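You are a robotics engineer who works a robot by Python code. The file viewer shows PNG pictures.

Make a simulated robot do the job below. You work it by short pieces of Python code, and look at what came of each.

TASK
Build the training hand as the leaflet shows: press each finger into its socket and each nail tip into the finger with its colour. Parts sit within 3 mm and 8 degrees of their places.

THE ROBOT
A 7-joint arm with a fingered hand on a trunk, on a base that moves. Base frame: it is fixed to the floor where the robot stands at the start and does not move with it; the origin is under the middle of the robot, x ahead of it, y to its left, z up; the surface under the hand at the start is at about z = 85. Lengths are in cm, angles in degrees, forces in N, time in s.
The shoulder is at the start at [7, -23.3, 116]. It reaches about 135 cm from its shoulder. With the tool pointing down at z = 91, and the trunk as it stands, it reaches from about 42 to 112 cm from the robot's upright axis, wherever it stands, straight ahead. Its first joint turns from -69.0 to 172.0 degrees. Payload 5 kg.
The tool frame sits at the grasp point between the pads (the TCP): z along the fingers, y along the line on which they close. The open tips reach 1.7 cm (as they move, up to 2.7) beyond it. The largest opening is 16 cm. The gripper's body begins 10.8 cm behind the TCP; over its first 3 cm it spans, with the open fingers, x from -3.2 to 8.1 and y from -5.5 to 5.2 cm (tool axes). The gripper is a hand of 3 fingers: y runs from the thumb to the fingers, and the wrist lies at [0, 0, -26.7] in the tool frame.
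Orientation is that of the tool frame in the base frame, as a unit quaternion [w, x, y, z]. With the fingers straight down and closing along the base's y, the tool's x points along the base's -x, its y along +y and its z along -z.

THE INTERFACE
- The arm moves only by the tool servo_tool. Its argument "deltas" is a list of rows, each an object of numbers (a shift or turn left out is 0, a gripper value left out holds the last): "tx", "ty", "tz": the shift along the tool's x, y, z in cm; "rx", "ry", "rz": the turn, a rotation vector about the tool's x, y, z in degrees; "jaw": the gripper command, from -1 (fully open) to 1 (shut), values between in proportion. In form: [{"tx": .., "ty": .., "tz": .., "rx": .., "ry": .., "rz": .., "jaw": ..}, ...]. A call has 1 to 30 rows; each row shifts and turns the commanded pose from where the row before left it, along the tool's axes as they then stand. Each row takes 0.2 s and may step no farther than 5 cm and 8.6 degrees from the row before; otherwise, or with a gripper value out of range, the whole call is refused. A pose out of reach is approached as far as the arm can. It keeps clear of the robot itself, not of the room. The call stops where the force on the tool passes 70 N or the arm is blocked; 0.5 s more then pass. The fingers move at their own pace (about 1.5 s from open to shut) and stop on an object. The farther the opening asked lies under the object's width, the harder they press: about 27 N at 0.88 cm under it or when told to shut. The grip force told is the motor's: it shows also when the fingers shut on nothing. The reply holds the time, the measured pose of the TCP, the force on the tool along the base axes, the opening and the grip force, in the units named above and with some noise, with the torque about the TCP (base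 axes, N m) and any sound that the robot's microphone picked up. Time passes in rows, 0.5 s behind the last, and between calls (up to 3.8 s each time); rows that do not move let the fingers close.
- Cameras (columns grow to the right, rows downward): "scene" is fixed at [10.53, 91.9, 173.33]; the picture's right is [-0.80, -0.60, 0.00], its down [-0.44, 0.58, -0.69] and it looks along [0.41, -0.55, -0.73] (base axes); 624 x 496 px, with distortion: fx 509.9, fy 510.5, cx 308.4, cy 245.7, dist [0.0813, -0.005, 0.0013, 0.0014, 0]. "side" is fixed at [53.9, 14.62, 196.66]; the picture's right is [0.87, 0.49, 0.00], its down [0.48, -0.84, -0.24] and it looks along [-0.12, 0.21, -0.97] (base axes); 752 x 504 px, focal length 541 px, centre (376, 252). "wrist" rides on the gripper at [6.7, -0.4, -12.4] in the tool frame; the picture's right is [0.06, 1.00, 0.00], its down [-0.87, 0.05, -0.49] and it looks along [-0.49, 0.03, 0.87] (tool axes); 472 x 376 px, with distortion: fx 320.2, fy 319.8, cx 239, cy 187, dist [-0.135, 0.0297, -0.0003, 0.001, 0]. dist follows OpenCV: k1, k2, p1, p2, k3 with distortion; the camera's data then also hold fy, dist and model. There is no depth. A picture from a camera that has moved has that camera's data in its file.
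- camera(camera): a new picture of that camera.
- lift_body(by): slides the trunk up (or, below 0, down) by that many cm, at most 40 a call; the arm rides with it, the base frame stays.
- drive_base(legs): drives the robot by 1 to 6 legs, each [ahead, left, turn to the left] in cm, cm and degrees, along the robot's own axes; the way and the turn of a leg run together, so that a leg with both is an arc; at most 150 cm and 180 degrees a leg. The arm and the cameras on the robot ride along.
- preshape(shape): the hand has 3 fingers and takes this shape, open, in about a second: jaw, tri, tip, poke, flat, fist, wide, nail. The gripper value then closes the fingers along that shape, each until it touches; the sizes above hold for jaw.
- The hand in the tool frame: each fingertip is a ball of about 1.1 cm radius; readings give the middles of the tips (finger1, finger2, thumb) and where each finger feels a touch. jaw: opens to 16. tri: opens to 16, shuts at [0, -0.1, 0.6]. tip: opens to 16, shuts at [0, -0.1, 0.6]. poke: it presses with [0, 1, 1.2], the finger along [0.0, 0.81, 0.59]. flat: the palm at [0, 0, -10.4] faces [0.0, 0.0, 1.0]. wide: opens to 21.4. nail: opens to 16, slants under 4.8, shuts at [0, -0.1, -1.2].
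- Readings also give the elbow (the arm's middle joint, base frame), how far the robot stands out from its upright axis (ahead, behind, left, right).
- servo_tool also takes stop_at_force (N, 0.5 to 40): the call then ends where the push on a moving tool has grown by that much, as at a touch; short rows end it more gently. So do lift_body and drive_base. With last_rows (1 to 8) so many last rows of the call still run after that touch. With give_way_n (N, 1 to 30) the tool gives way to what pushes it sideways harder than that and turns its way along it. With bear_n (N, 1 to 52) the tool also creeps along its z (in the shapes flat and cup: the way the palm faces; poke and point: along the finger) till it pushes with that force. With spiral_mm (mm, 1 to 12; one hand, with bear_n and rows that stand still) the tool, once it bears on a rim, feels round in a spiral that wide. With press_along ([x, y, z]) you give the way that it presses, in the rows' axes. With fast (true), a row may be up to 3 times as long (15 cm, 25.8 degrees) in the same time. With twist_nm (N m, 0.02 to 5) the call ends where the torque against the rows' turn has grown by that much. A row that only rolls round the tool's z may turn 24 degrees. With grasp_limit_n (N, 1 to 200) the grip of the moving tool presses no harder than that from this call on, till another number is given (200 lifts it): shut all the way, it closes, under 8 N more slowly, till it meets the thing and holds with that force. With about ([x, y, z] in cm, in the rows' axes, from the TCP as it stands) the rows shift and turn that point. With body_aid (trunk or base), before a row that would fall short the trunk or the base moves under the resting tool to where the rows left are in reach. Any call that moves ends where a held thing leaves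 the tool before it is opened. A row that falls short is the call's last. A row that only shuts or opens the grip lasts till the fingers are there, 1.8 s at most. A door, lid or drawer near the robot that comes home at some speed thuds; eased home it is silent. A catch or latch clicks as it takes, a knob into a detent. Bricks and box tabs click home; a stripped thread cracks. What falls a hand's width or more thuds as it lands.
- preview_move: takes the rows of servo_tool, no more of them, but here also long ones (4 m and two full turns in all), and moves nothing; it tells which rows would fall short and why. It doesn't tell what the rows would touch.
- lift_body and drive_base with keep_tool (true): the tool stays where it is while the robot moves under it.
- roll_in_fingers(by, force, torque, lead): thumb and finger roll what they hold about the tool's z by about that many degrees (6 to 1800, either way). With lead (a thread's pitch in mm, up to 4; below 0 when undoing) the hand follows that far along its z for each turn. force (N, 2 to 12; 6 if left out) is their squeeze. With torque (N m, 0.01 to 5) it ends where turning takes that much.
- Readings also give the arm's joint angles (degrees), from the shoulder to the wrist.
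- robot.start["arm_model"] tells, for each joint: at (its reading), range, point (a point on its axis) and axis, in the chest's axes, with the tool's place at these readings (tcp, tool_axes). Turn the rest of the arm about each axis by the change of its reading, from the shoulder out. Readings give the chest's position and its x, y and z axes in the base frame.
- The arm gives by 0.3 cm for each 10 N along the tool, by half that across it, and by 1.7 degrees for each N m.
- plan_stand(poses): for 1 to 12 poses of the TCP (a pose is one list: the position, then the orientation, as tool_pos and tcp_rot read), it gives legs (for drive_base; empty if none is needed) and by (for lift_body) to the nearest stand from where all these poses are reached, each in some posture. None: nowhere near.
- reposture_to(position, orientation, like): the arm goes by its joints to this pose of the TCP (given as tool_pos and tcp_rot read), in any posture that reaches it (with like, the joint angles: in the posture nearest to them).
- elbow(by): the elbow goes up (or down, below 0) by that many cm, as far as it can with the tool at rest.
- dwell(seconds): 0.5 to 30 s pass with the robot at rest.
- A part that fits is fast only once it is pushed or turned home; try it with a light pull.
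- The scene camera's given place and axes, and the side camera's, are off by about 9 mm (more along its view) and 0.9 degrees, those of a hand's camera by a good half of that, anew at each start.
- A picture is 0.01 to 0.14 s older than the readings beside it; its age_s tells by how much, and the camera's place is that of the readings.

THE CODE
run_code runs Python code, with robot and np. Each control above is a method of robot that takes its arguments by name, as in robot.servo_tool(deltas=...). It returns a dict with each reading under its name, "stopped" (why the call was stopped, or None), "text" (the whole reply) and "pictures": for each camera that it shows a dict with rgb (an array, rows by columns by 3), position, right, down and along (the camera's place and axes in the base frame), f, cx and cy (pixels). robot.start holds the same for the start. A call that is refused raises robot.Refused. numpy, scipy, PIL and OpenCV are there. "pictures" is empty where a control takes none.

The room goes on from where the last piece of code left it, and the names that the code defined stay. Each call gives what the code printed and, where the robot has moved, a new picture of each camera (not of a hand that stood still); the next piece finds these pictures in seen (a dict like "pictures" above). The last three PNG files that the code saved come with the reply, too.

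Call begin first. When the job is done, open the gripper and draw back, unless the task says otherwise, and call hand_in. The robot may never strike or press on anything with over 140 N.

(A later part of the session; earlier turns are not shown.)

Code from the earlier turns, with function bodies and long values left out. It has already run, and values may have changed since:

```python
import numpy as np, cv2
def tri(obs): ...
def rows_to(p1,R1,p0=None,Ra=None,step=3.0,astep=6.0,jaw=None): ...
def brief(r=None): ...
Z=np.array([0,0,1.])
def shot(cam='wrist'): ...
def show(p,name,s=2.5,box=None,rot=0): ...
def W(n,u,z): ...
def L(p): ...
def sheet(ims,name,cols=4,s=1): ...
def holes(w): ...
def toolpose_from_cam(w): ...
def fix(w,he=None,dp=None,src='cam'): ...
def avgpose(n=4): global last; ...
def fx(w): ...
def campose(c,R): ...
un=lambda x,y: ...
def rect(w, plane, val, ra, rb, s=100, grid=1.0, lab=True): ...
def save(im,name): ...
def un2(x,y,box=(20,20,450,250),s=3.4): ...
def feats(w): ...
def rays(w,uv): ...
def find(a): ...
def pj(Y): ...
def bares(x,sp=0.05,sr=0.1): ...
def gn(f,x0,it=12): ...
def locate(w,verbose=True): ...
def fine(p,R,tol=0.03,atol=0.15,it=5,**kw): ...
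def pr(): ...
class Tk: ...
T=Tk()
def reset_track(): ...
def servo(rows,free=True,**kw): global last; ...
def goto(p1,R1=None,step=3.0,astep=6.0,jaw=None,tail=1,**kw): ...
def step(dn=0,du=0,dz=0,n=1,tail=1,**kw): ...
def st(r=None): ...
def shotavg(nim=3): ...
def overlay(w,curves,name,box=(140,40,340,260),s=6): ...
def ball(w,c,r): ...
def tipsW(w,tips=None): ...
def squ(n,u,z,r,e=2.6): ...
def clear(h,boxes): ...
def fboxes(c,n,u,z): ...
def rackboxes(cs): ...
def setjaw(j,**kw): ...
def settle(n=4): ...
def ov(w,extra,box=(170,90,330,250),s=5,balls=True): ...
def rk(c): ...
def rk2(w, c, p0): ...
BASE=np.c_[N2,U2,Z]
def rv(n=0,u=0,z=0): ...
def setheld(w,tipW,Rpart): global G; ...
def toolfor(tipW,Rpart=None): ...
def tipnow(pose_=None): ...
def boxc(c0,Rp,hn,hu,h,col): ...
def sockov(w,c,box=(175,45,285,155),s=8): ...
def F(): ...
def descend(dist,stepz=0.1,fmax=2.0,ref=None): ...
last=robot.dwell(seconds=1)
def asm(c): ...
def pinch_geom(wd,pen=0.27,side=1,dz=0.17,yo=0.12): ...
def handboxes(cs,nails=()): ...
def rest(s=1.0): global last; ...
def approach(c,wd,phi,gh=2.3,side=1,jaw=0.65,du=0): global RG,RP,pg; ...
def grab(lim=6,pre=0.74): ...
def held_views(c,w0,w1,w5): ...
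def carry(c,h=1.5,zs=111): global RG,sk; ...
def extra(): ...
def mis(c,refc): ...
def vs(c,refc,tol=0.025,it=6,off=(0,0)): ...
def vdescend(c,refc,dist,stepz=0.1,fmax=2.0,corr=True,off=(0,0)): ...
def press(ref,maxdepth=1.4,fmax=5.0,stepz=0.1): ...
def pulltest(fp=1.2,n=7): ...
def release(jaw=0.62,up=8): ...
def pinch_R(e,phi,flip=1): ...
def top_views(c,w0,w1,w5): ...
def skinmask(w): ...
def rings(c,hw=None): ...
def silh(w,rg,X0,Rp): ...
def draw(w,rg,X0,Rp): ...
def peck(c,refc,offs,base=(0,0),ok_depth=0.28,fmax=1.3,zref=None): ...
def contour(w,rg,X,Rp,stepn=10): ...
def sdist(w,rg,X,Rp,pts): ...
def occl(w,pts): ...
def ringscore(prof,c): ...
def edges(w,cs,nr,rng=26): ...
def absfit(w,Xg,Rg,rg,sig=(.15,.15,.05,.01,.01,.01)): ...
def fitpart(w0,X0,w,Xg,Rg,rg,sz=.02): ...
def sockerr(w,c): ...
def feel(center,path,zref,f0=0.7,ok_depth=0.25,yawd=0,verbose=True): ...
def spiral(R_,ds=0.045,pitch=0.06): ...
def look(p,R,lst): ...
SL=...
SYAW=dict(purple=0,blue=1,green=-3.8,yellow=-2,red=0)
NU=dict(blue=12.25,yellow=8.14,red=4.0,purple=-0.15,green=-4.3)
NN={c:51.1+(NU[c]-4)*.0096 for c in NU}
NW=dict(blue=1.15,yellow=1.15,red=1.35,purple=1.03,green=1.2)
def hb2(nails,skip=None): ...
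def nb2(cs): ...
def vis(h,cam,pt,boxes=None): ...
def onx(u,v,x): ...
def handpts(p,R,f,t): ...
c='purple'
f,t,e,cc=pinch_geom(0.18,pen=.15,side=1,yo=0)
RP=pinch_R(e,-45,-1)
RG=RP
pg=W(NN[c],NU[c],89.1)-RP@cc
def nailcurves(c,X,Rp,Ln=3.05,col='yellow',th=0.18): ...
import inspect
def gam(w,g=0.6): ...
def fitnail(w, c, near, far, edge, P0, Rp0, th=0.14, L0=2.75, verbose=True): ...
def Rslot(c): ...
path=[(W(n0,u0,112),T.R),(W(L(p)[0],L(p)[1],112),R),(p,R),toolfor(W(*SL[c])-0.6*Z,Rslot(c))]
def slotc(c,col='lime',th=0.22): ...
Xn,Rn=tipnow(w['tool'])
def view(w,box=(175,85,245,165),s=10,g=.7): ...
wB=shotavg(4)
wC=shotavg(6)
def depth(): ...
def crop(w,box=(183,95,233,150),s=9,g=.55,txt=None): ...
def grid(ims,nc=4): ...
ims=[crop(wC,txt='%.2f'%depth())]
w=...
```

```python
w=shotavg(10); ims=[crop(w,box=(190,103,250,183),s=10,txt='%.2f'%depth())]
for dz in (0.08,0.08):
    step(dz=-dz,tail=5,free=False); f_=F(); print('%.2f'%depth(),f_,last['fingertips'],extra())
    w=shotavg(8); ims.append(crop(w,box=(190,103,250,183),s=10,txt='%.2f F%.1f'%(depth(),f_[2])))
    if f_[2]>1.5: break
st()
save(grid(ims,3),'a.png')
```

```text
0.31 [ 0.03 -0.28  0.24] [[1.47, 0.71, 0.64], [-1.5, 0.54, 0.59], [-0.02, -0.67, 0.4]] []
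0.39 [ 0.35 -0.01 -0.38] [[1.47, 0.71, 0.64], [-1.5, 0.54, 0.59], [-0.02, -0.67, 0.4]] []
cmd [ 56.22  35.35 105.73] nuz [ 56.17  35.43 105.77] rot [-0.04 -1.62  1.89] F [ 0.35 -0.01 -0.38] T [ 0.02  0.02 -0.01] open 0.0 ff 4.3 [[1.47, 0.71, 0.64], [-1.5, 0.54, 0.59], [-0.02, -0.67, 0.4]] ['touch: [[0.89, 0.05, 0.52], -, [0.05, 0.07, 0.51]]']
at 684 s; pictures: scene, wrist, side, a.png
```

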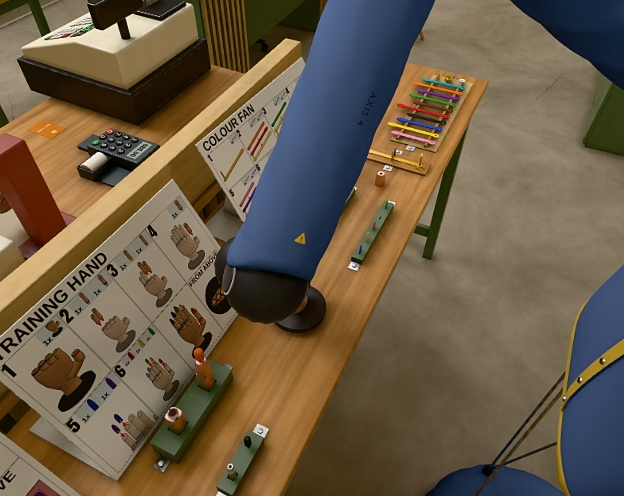

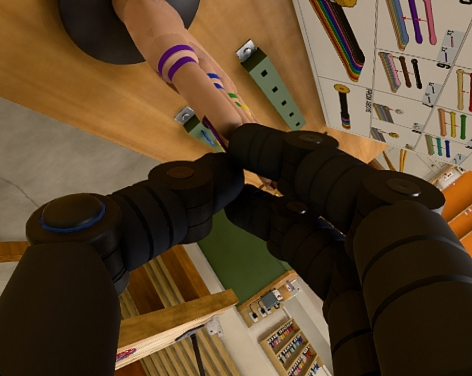

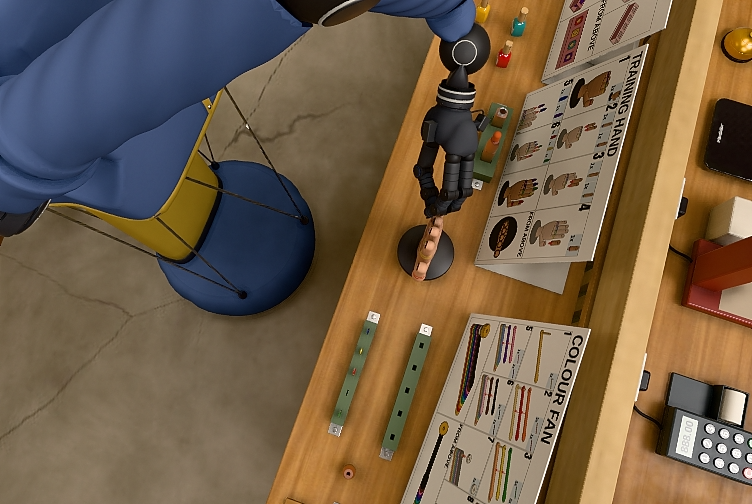

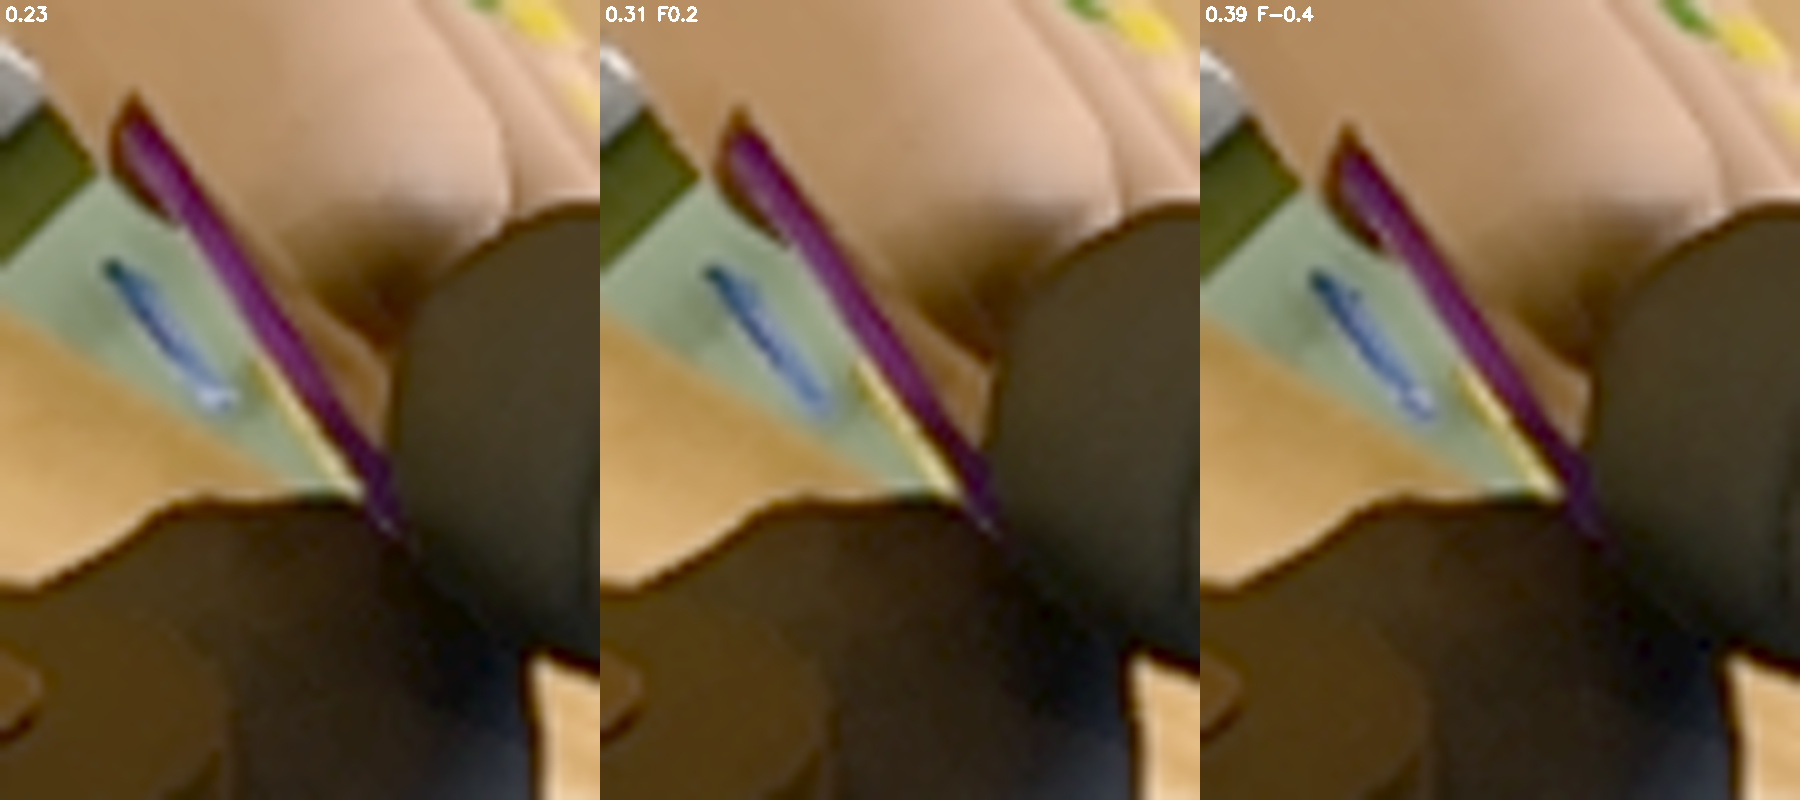

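```python
ims=[]
for k in range(8):
    step(dz=-0.07,tail=4,free=False); f_=F(); x_=extra(); print('%.2f'%depth(),f_,last['finger_force'],[l for l in last['text'].split('\n') if l.startswith('touch')],x_)
    w=shotavg(3); ims.append(crop(w,box=(190,103,250,183),s=7,txt='%.2f F%.1f'%(depth(),f_[2])))
    if f_[2]>3.0 or x_: break
st()
save(grid(ims,4),'a.png')
```

```text
0.46 [ 0.17 -0.17  0.87] 4.2 ['touch: [[1.12, 0.09, 0.74], -, [0.1, 0.04, 0.44]]'] []
0.53 [0.67 0.16 2.73] 4.2 ['touch: [[1.23, 0.18, 0.79], -, [0.05, -0.01, 0.53]]'] []
0.60 [0.45 0.74 3.57] 4.1 ['touch: [[1.29, 0.05, 0.77], -, [0.01, -0.03, 0.55]]'] ['heard: snap']
cmd [ 56.22  35.35 105.52] nuz [ 56.28  35.28 105.56] rot [ 0.1  -1.6   1.83] F [0.45 0.74 3.57] T [-0.01 -0.03 -0.01] open 0.0 ff 4.1 [[1.47, 0.71, 0.64], [-1.5, 0.54, 0.59], [-0.02, -0.67, 0.4]] ['touch: [[1.29, 0.05, 0.77], -, [0.01, -0.03, 0.55]]', 'heard: snap']
at 687 s; pictures: scene, wrist, side, a.png
```

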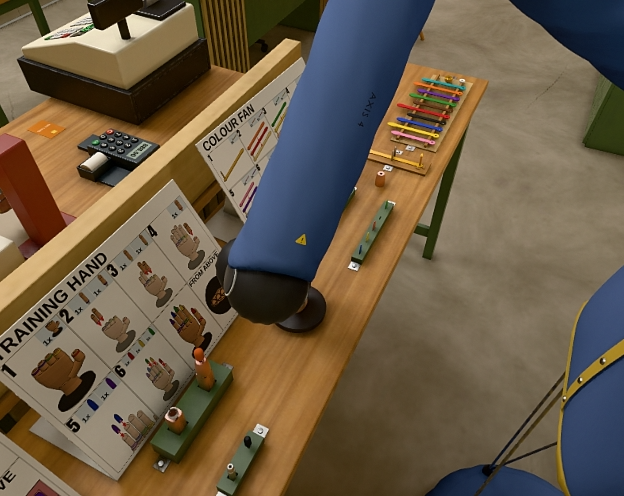

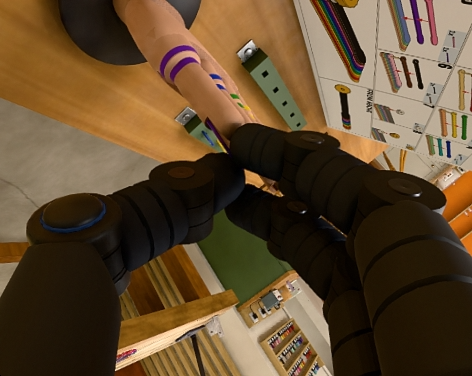

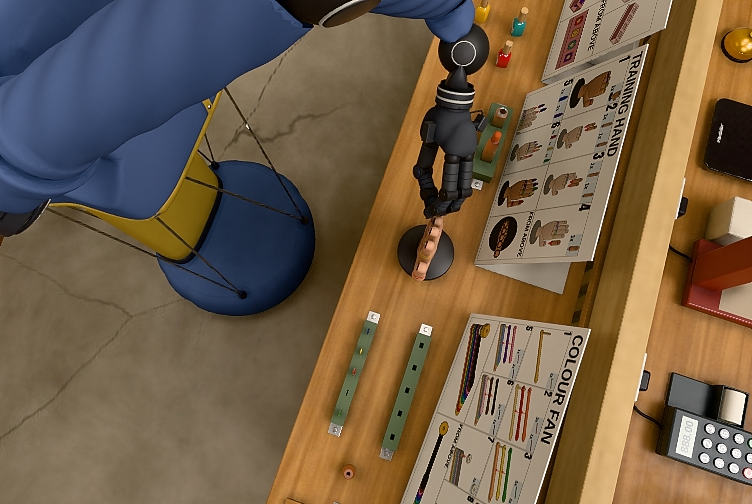

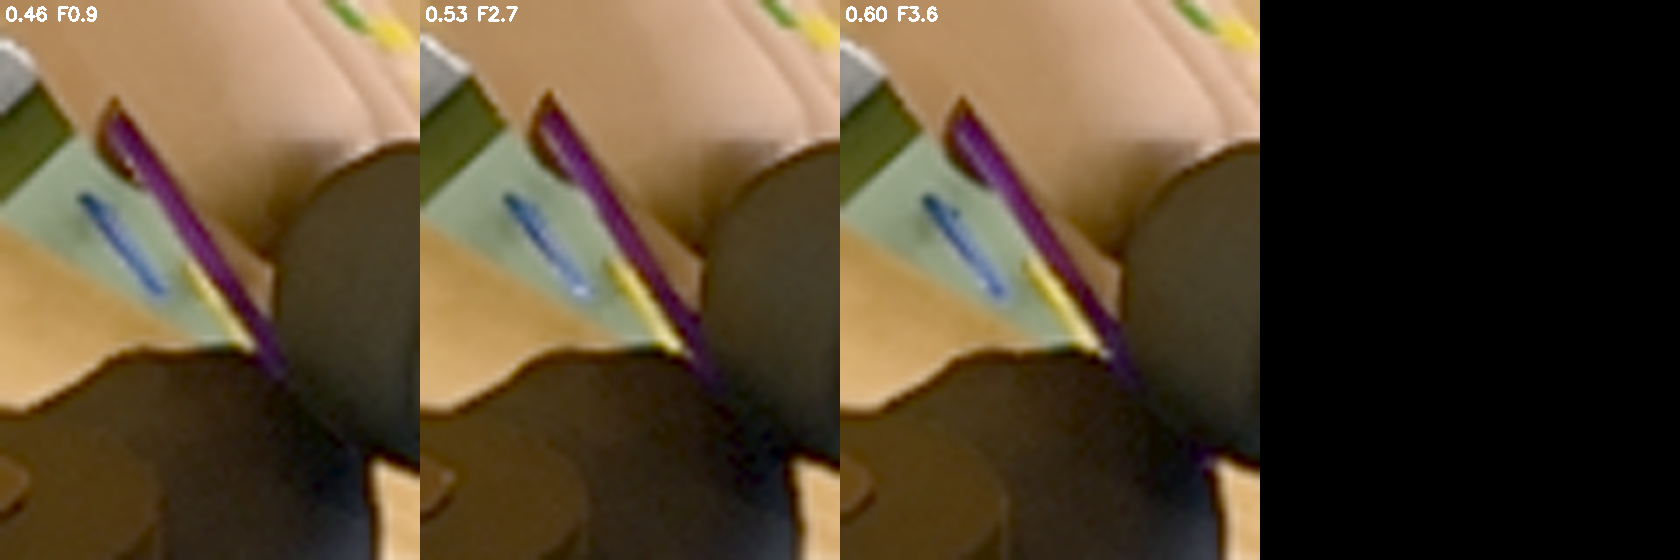

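```python
for k in range(4):
    step(dz=0.07,tail=4,free=False); print('%.2f'%depth(),F(),extra())
    if F()[2]<-0.9: break
for o in (0,0.3,0.6,0.95):
    print(o,clear(handpts(T.p,T.R,f+[0,o,0],t-[0,o,0]),hb2([]))[:4])
```

```text
0.53 [0.47 0.48 1.24] []
0.46 [ 0.33  0.19 -0.33] []
0.39 [ 0.74  0.38 -0.48] []
0.32 [ 0.42  0.2  -1.59] []
0 [(0.16, 'f1', 'purple_up'), (0.37, 'f2', 'blue_up'), (0.39, 'f1', 'blue_up'), (0.52, 'f1', 'blue_lo')]
0.3 [(0.26, 'f1', 'blue_up'), (0.28, 'f2', 'blue_up'), (0.32, 'f1', 'purple_up'), (0.48, 'f1', 'blue_lo')]
0.6 [(0.12, 'f1', 'blue_up'), (0.24, 'f2', 'blue_up'), (0.47, 'f1', 'blue_lo'), (0.49, 'f1', 'purple_up')]
0.95 [(-0.02, 'f1', 'blue_up'), (0.27, 'f2', 'blue_up'), (0.51, 'f1', 'blue_lo'), (0.61, 'f2', 'green_up')]
at 692 s; pictures: scene, wrist, side
```

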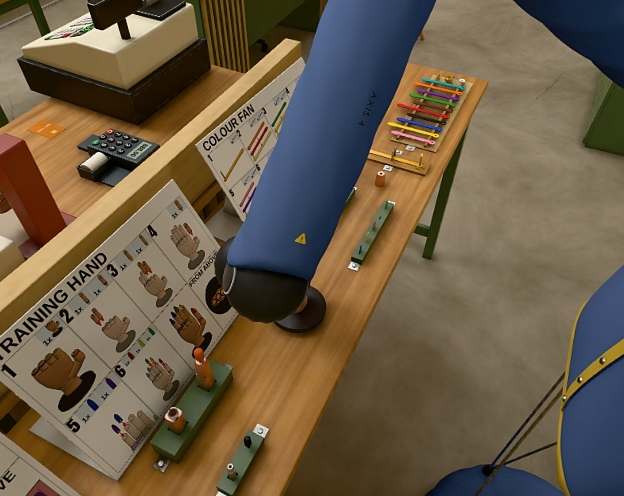

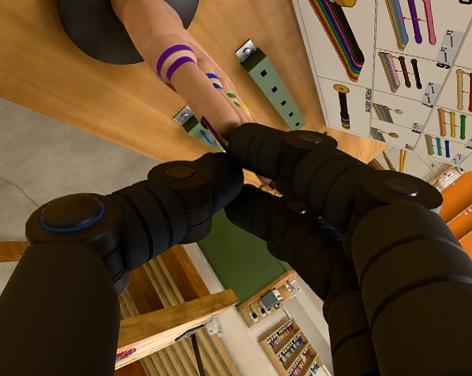

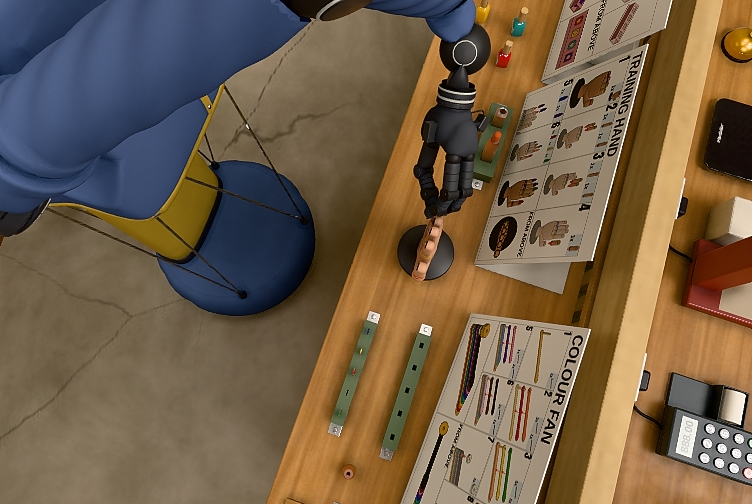

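```python
step(dz=-0.08,tail=2,free=False)
servo([{'jaw':0.93},{},{},{}],free=False); st()
step(dz=0.6,du=0.1,n=3,tail=3,free=False); print(F())
step(dz=1.4,du=0.2,n=4,tail=2); print(F())
step(dz=2.5,n=3,tail=2); rest(.6); st()
w=shotavg(5)
S=W(*SL[c])-0.5*Z
save(np.hstack([ov(gam(w,.7),[],box=(130,20,270,180),s=6,balls=False),ov(gam(w,.7),nailcurves(c,S,Rslot(c),Ln=3.2,th=0.14)+slotc(c),box=(130,20,270,180),s=6,balls=False)]),'a.png')
```

```text
cmd [ 56.22  35.35 105.72] nuz [ 56.31  35.28 105.75] rot [-0.02 -1.58  1.98] F [ 0.31  0.08 -0.08] T [ 0.    0.   -0.01] open 0.6 ff 0.0 [[1.54, 1.35, 0.63], [-1.5, 1.3, 0.62], [0.02, -1.52, 0.49]] []
[ 0.07 -0.13  0.66]
[-0.17  0.02 -0.13]
cmd [ 56.24  35.61 110.23] nuz [ 56.33  35.52 110.23] rot [-0.02 -1.58  1.98] F [ 0.11 -0.27 -0.15] T [ 0.02 -0.02  0.  ] open 0.6 ff 0.1 [[1.54, 1.35, 0.63], [-1.5, 1.3, 0.62], [0.02, -1.52, 0.49]] []
at 699 s; pictures: scene, wrist, side, a.png
```

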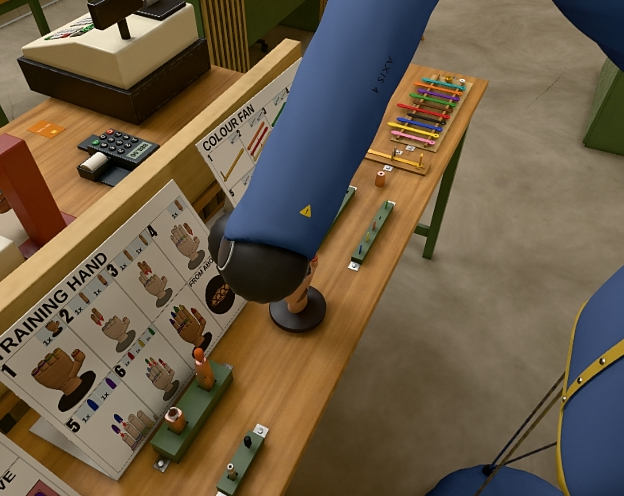

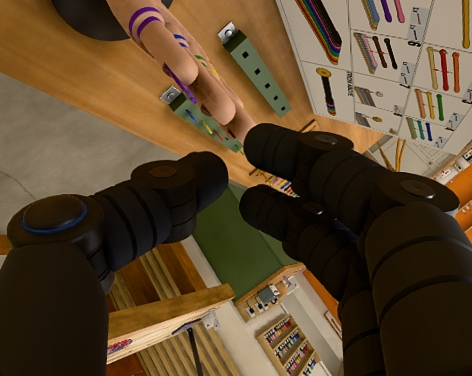

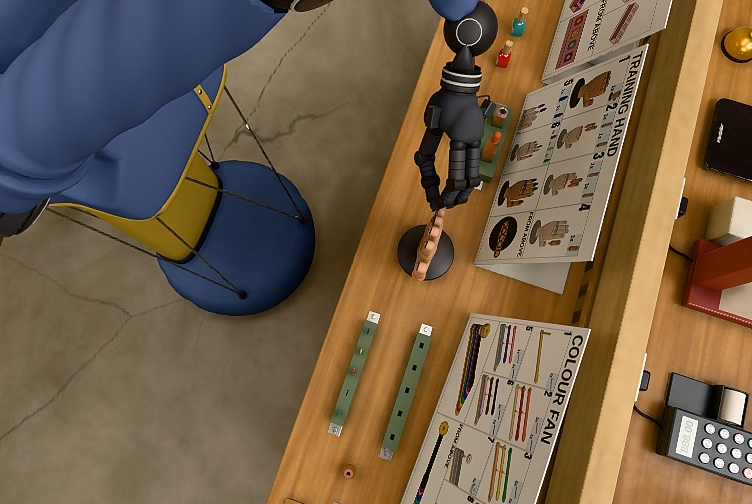

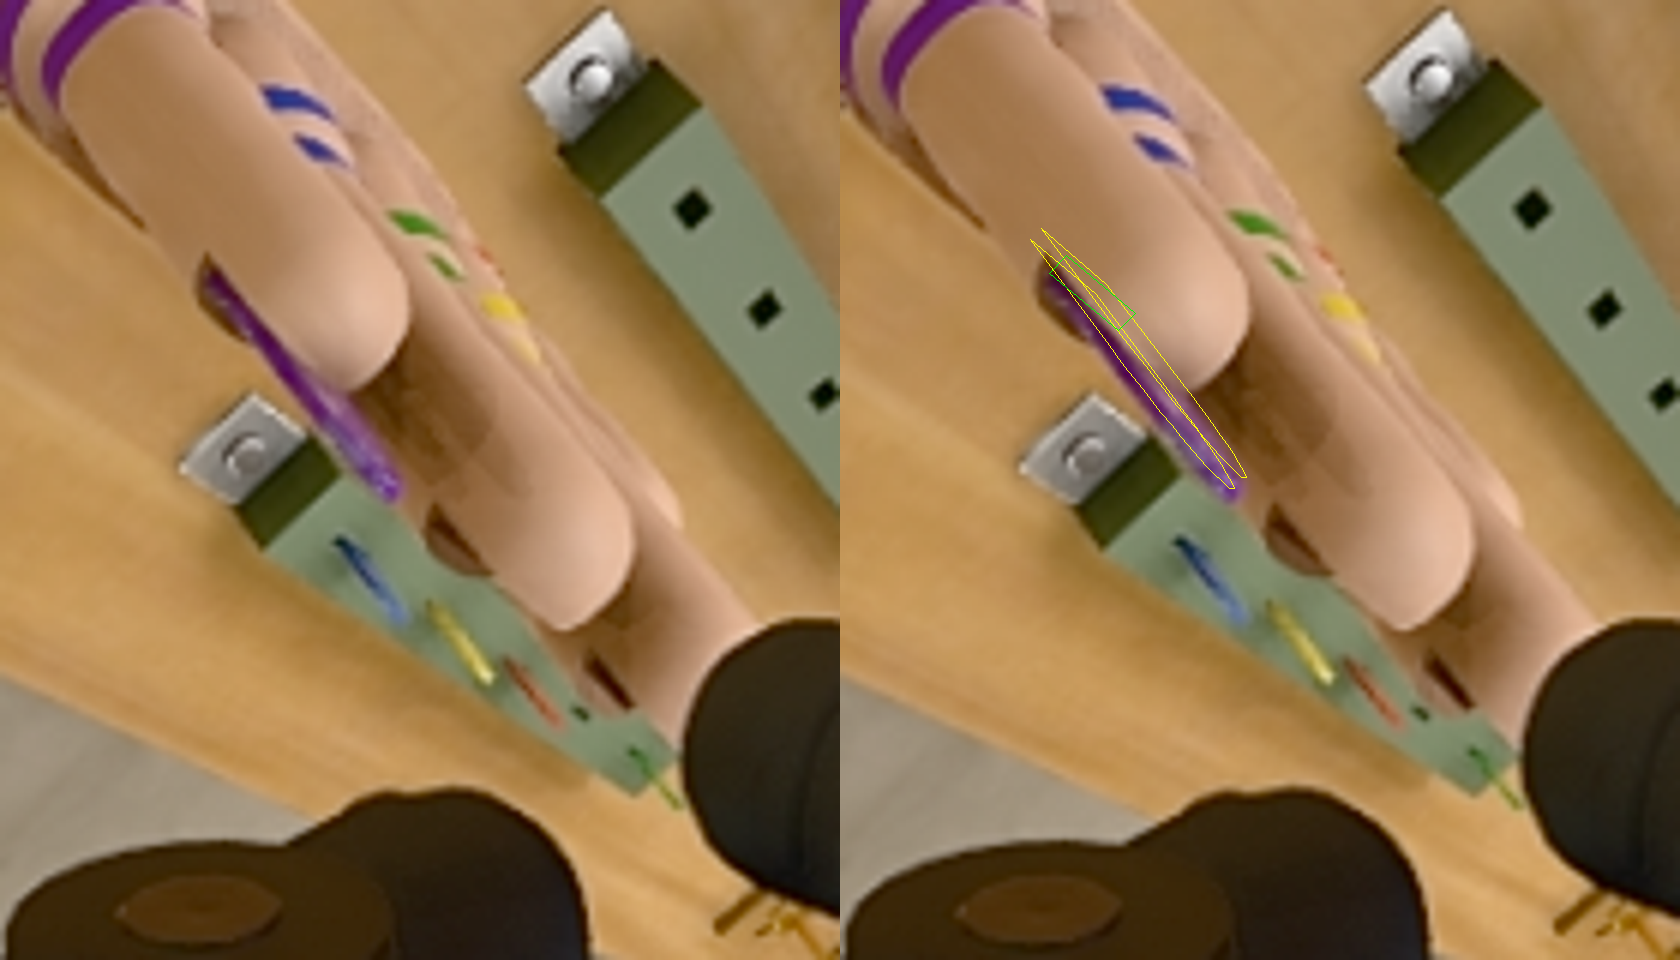

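```python
wP=w
save(ov(gam(w,.7),sum([slotc(k) for k in ('purple','blue','green')],[]),box=(150,50,260,150),s=12,balls=False),'a.png')
def hb3(nails):
    b=hb2(nails)
    for k in nails:
        n,u,z=SL[k]; b[k+'_nail']=((n-.1,u-NW[k]/2,z),(n+.1,u+NW[k]/2,z+2.3)); b[k+'_tip']=((n-.1,u-.3,z),(n+.1,u+.3,z+2.8))
    return b
def planc(c,phi,done,rackleft):
    R=pinch_R(e,phi,-1); Rs=rv(0,0,SYAW[c])@R
    pin=W(*SL[c])+(2.82-0.58)*Z; p=pin-Rs@cc
    a=[x for x in clear(handpts(p,Rs,f,t),hb3(done)) if x[2]!=c+'_up'][:3]
    b=[x for x in clear(handpts(p+.2*Z,Rs,f+[0,.6,0],t-[0,.6,0]),hb3(done)) if x[2]!=c+'_up'][:2]
    pr=W(NN[c]-.08,NU[c],89.05)-R@cc
    d=clear(handpts(pr,R,f+[0,.95,0],t-[0,.95,0]),{**nb2(rackleft),**hb3(done),'base':((52,25,85),(63,37,86.2))})[:2]
    print(c,phi,a,b,d)
for phi in (-25,-30,-35,-40,-45): planc('blue',phi,['purple'],['yellow','red','green'])
```

```text
blue -25 [(0.27, 'f1', 'green_up'), (0.31, 'f2', 'green_up'), (0.61, 'th', 'green_up')] [(0.02, 'f1', 'green_up'), (0.32, 'f2', 'green_up')] [(0.11, 'f2', 'yellow'), (0.72, 'th', 'rack')]
blue -30 [(0.29, 'f1', 'green_up'), (0.41, 'f2', 'green_up'), (0.61, 'th', 'green_up')] [(0.05, 'f1', 'green_up'), (0.5, 'f2', 'green_up')] [(0.32, 'f2', 'yellow'), (0.67, 'th', 'rack')]
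blue -35 [(0.31, 'f1', 'green_up'), (0.52, 'f2', 'green_up'), (0.61, 'th', 'green_up')] [(0.08, 'f1', 'green_up'), (0.67, 'f2', 'green_up')] [(0.51, 'body', 'red_lo'), (0.54, 'f2', 'yellow')]
blue -40 [(0.31, 'f1', 'green_up'), (0.61, 'th', 'green_up'), (0.64, 'f2', 'green_up')] [(0.12, 'f1', 'green_up'), (0.85, 'f2', 'green_up')] [(0.1, 'body', 'palm'), (0.5, 'body', 'red_lo')]
blue -45 [(0.31, 'f1', 'green_up'), (0.61, 'th', 'green_up'), (0.75, 'f2', 'green_up')] [(0.15, 'f1', 'green_up'), (1.01, 'f2', 'green_up')] [(0.01, 'body', 'palm'), (0.39, 'body', 'red_lo')]
at 699 s; pictures: a.png
```

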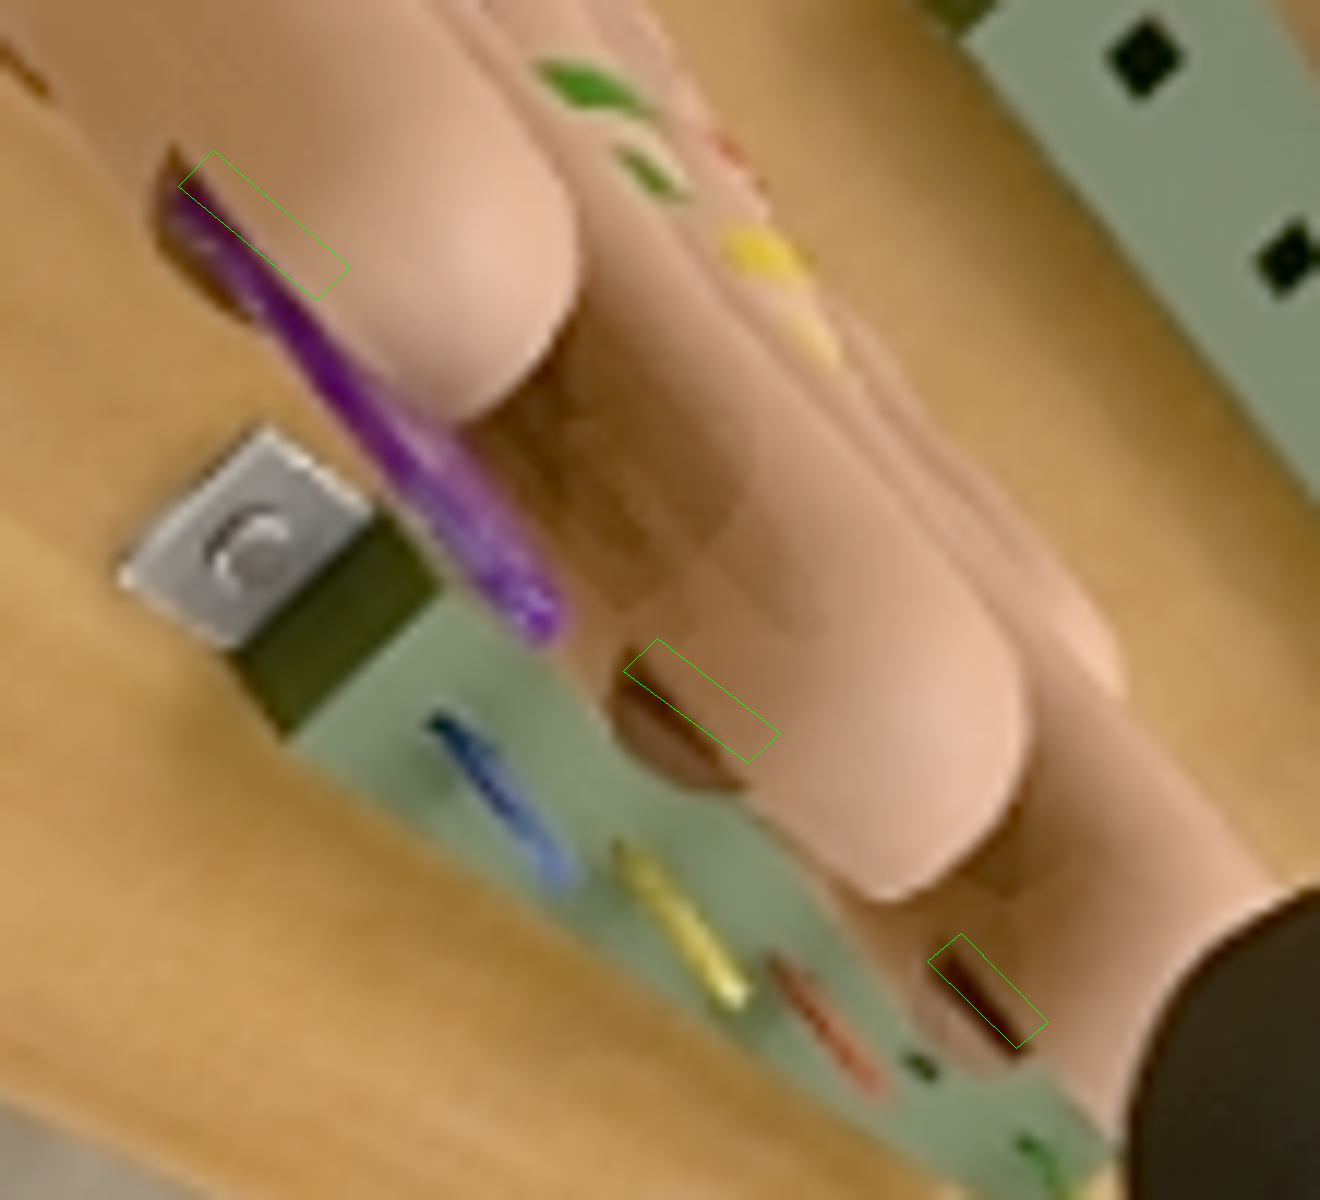

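```python
DONE=['purple']; LEFT=['blue','yellow','red','green']
def approach(c_,phi,dn=-0.08):
    global c,RP,pg,RG
    c=c_; RP=pinch_R(e,phi,-1); RG=RP
    pg=W(NN[c]+dn,NU[c],89.05)-RP@cc
    boxes={**nb2([k for k in LEFT if k!=c]),**hb3(DONE),'base':((52,25,85),(63,37,86.2))}
    print('min clearance',min(clear(handpts(pg+dz*Z,RP,f+[0,.95,0],t-[0,.95,0]),boxes)[0]+(dz,) for dz in np.arange(1,22,1.)))
    n0,u0,z0=L(T.p); n1,u1,_=L(pg)
    path=[(W(n0,u0,114),T.R),(W(n1,u1,114),RP),(pg+4*Z,RP),(pg,RP)]
    rows=[];pp,RR=T.p,T.R
    for a,b in path:
        rows+=rows_to(a,b,pp,RR,step=5,astep=8); pp,RR=a,b
    txt=robot.preview_move(deltas=rows)['text']; print(txt.split('\n')[0])
    if 'every row is in reach' not in txt: print(txt); return False
    goto(*path[0]); goto(*path[1],jaw=0.85); goto(*path[2],step=2.0,stop_at_force=None) if False else goto(*path[2],step=2.0)
    settle(4); goto(pg+1.2*Z,RP,step=0.8); rest(0.8); st(); brief()
    return True
def rackview(w,dn=-0.08,box=(160,60,300,220),s=6):
    X=W(NN[c]+dn,NU[c],86.95)
    return np.hstack([ov(gam(w,.7),[],box=box,s=s,balls=False),ov(gam(w,.7),nailcurves(c,X,BASE,Ln=2.55,th=.14),box=box,s=s)])
if approach('blue',-30):
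    wa=shotavg(5); save(rackview(wa),'a.png')
```

```text
min clearance (1.06, 'body', 'red_lo', np.float64(1.0))
every row is in reach
cmd [50.48 12.02 90.89] nuz [50.51 12.04 90.78] rot [-0.04  0.17  0.03] F [-0.12  0.04  0.25] T [ 0.02 -0.01  0.01] open 1.21 ff 0.2 [[1.53, 1.53, 0.75], [-1.52, 1.81, 0.68], [-0.04, -1.74, 0.54]] []
t 709.4 pos [47.28 21.46 90.78] yaw/pitch/roll [-126.68   18.16   24.71] F [-0.2, 1.0, -1.0] T [0.02, -0.01, 0.01] open 1.21 ff 0.2 J [119.2, 11.5, -141.3, 128.2, -68.9, 1.8, -123.7]
at 709 s; pictures: scene, wrist, side, a.png
```

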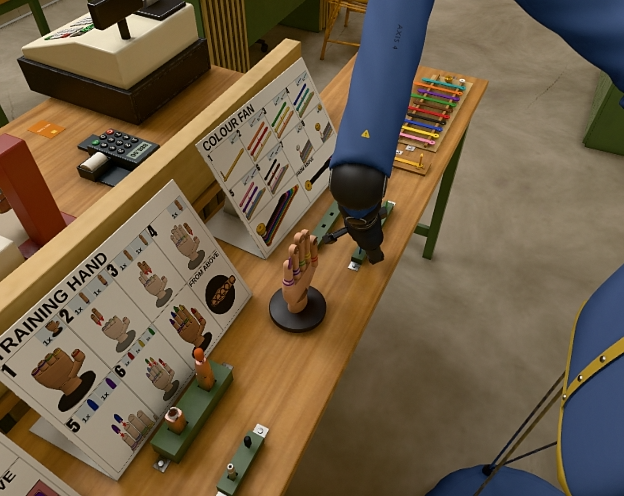

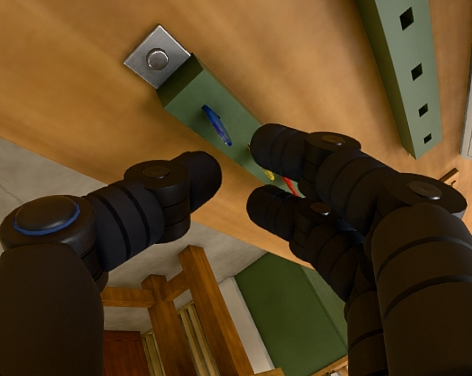

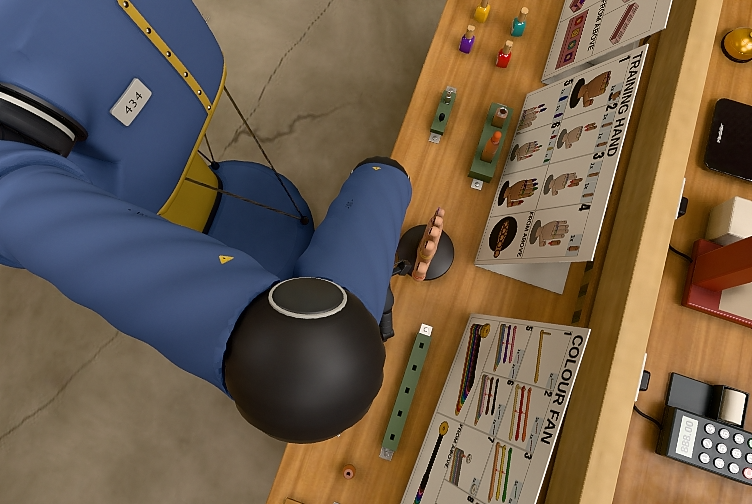

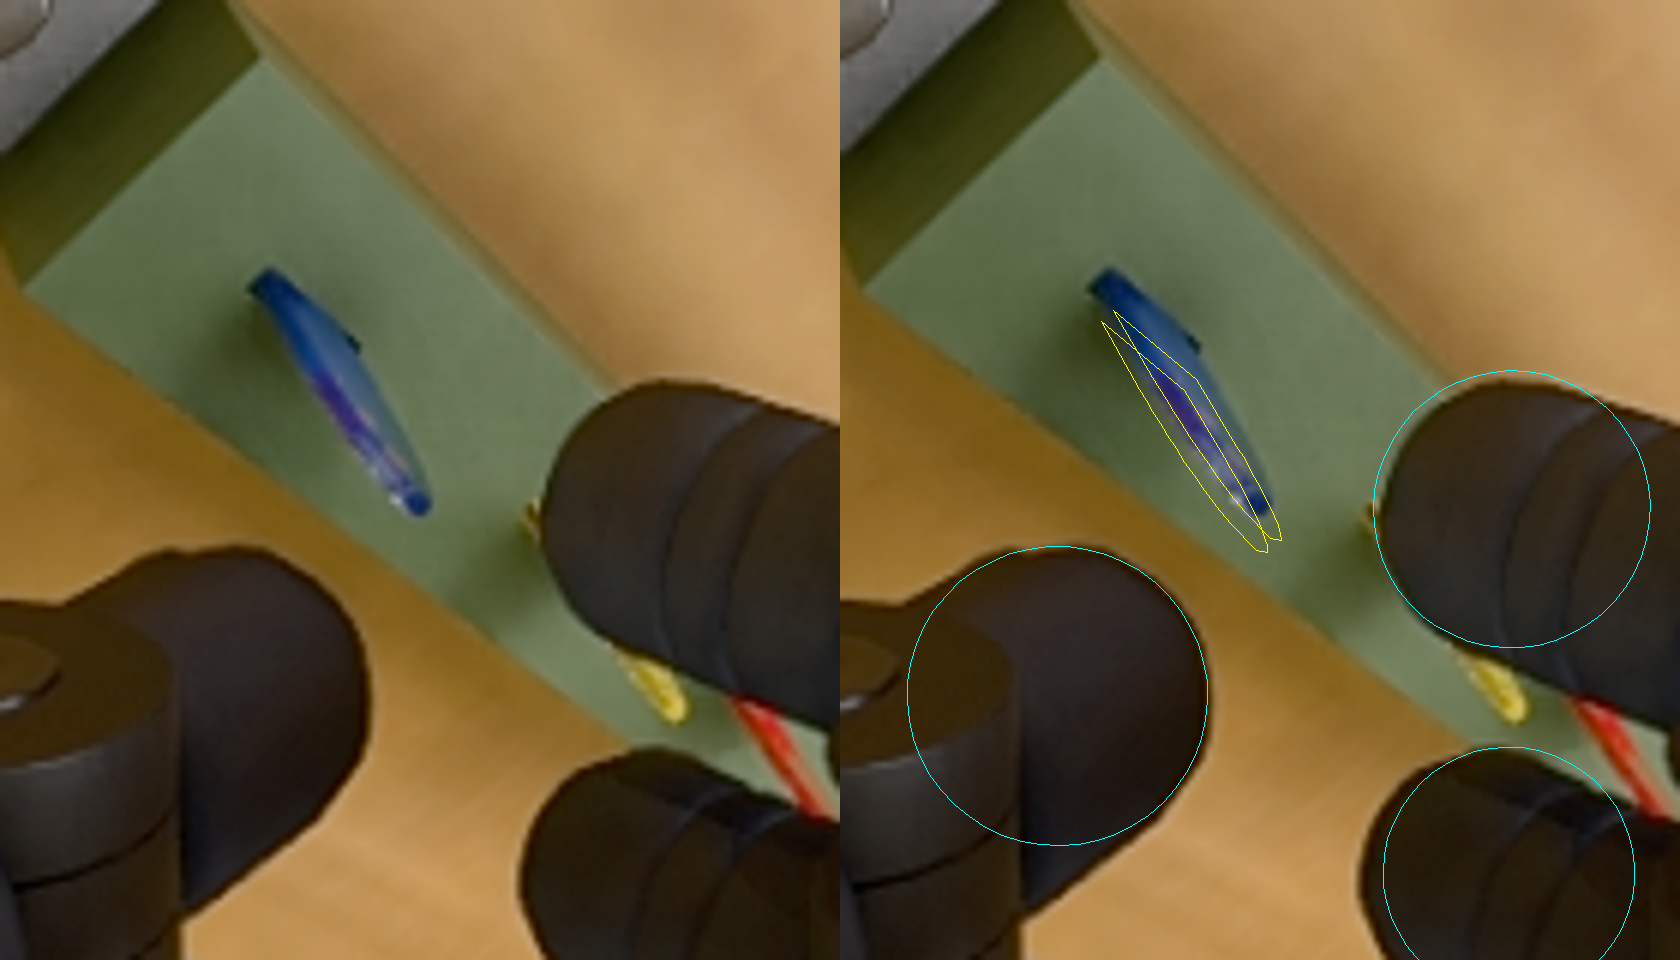

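```python
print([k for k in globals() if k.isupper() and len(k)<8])
print(NU,NN)
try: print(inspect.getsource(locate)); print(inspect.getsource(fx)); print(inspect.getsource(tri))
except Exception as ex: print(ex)
goto(pg+W(0,-4,4),RP,step=1.5); settle(4); rest(.8); wb=shotavg(5)
goto(pg+W(0,0,6),RP,step=1.5); settle(4); rest(.8); wc=shotavg(5)
def allr(w):
    cur=[]
    for k in NU: cur+=nailcurves(k,W(NN[k]-.08,NU[k],86.95),BASE,Ln=2.55,th=.14)
    return ov(gam(w,.7),cur,box=(90,0,330,220),s=4,balls=False)
save(np.hstack([allr(wb),allr(wc)]),'a.png')
```

```text
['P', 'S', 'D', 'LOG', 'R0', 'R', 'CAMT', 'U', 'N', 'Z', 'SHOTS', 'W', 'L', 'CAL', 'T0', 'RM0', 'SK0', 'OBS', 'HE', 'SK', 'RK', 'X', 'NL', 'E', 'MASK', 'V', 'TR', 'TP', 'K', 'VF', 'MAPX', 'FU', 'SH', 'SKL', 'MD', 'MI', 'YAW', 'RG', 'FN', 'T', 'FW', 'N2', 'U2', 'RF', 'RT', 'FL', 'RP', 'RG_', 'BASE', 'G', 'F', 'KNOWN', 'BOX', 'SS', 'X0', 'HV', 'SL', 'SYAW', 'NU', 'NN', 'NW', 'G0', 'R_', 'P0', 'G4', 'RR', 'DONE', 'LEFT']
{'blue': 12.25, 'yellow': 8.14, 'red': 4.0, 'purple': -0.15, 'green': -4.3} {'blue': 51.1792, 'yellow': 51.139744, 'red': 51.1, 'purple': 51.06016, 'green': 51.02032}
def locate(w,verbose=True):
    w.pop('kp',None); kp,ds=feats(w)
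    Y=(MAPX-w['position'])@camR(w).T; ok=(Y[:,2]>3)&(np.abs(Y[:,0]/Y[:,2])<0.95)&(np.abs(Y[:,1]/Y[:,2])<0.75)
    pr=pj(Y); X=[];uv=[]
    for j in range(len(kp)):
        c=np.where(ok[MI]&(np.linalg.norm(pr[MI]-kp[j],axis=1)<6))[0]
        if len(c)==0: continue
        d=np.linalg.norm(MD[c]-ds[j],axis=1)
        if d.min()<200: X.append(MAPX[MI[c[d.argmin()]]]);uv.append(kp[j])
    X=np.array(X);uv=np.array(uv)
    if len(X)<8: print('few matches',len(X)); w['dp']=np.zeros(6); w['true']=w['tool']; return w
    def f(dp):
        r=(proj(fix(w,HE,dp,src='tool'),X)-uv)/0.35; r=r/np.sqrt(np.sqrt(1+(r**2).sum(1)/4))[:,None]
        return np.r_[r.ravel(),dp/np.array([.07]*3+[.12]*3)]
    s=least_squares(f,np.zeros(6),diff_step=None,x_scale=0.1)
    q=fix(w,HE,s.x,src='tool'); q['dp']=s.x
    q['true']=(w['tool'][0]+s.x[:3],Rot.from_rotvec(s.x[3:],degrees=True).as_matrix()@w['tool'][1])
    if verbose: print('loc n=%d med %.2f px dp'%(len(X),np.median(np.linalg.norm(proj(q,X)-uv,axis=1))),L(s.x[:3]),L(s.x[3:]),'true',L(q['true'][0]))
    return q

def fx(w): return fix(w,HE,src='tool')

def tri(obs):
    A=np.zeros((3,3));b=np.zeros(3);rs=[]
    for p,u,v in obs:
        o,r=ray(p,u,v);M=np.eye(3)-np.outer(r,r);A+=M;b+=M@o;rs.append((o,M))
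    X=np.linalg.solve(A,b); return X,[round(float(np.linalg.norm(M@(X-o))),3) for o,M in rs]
at 717 s; pictures: scene, wrist, side, a.png
```

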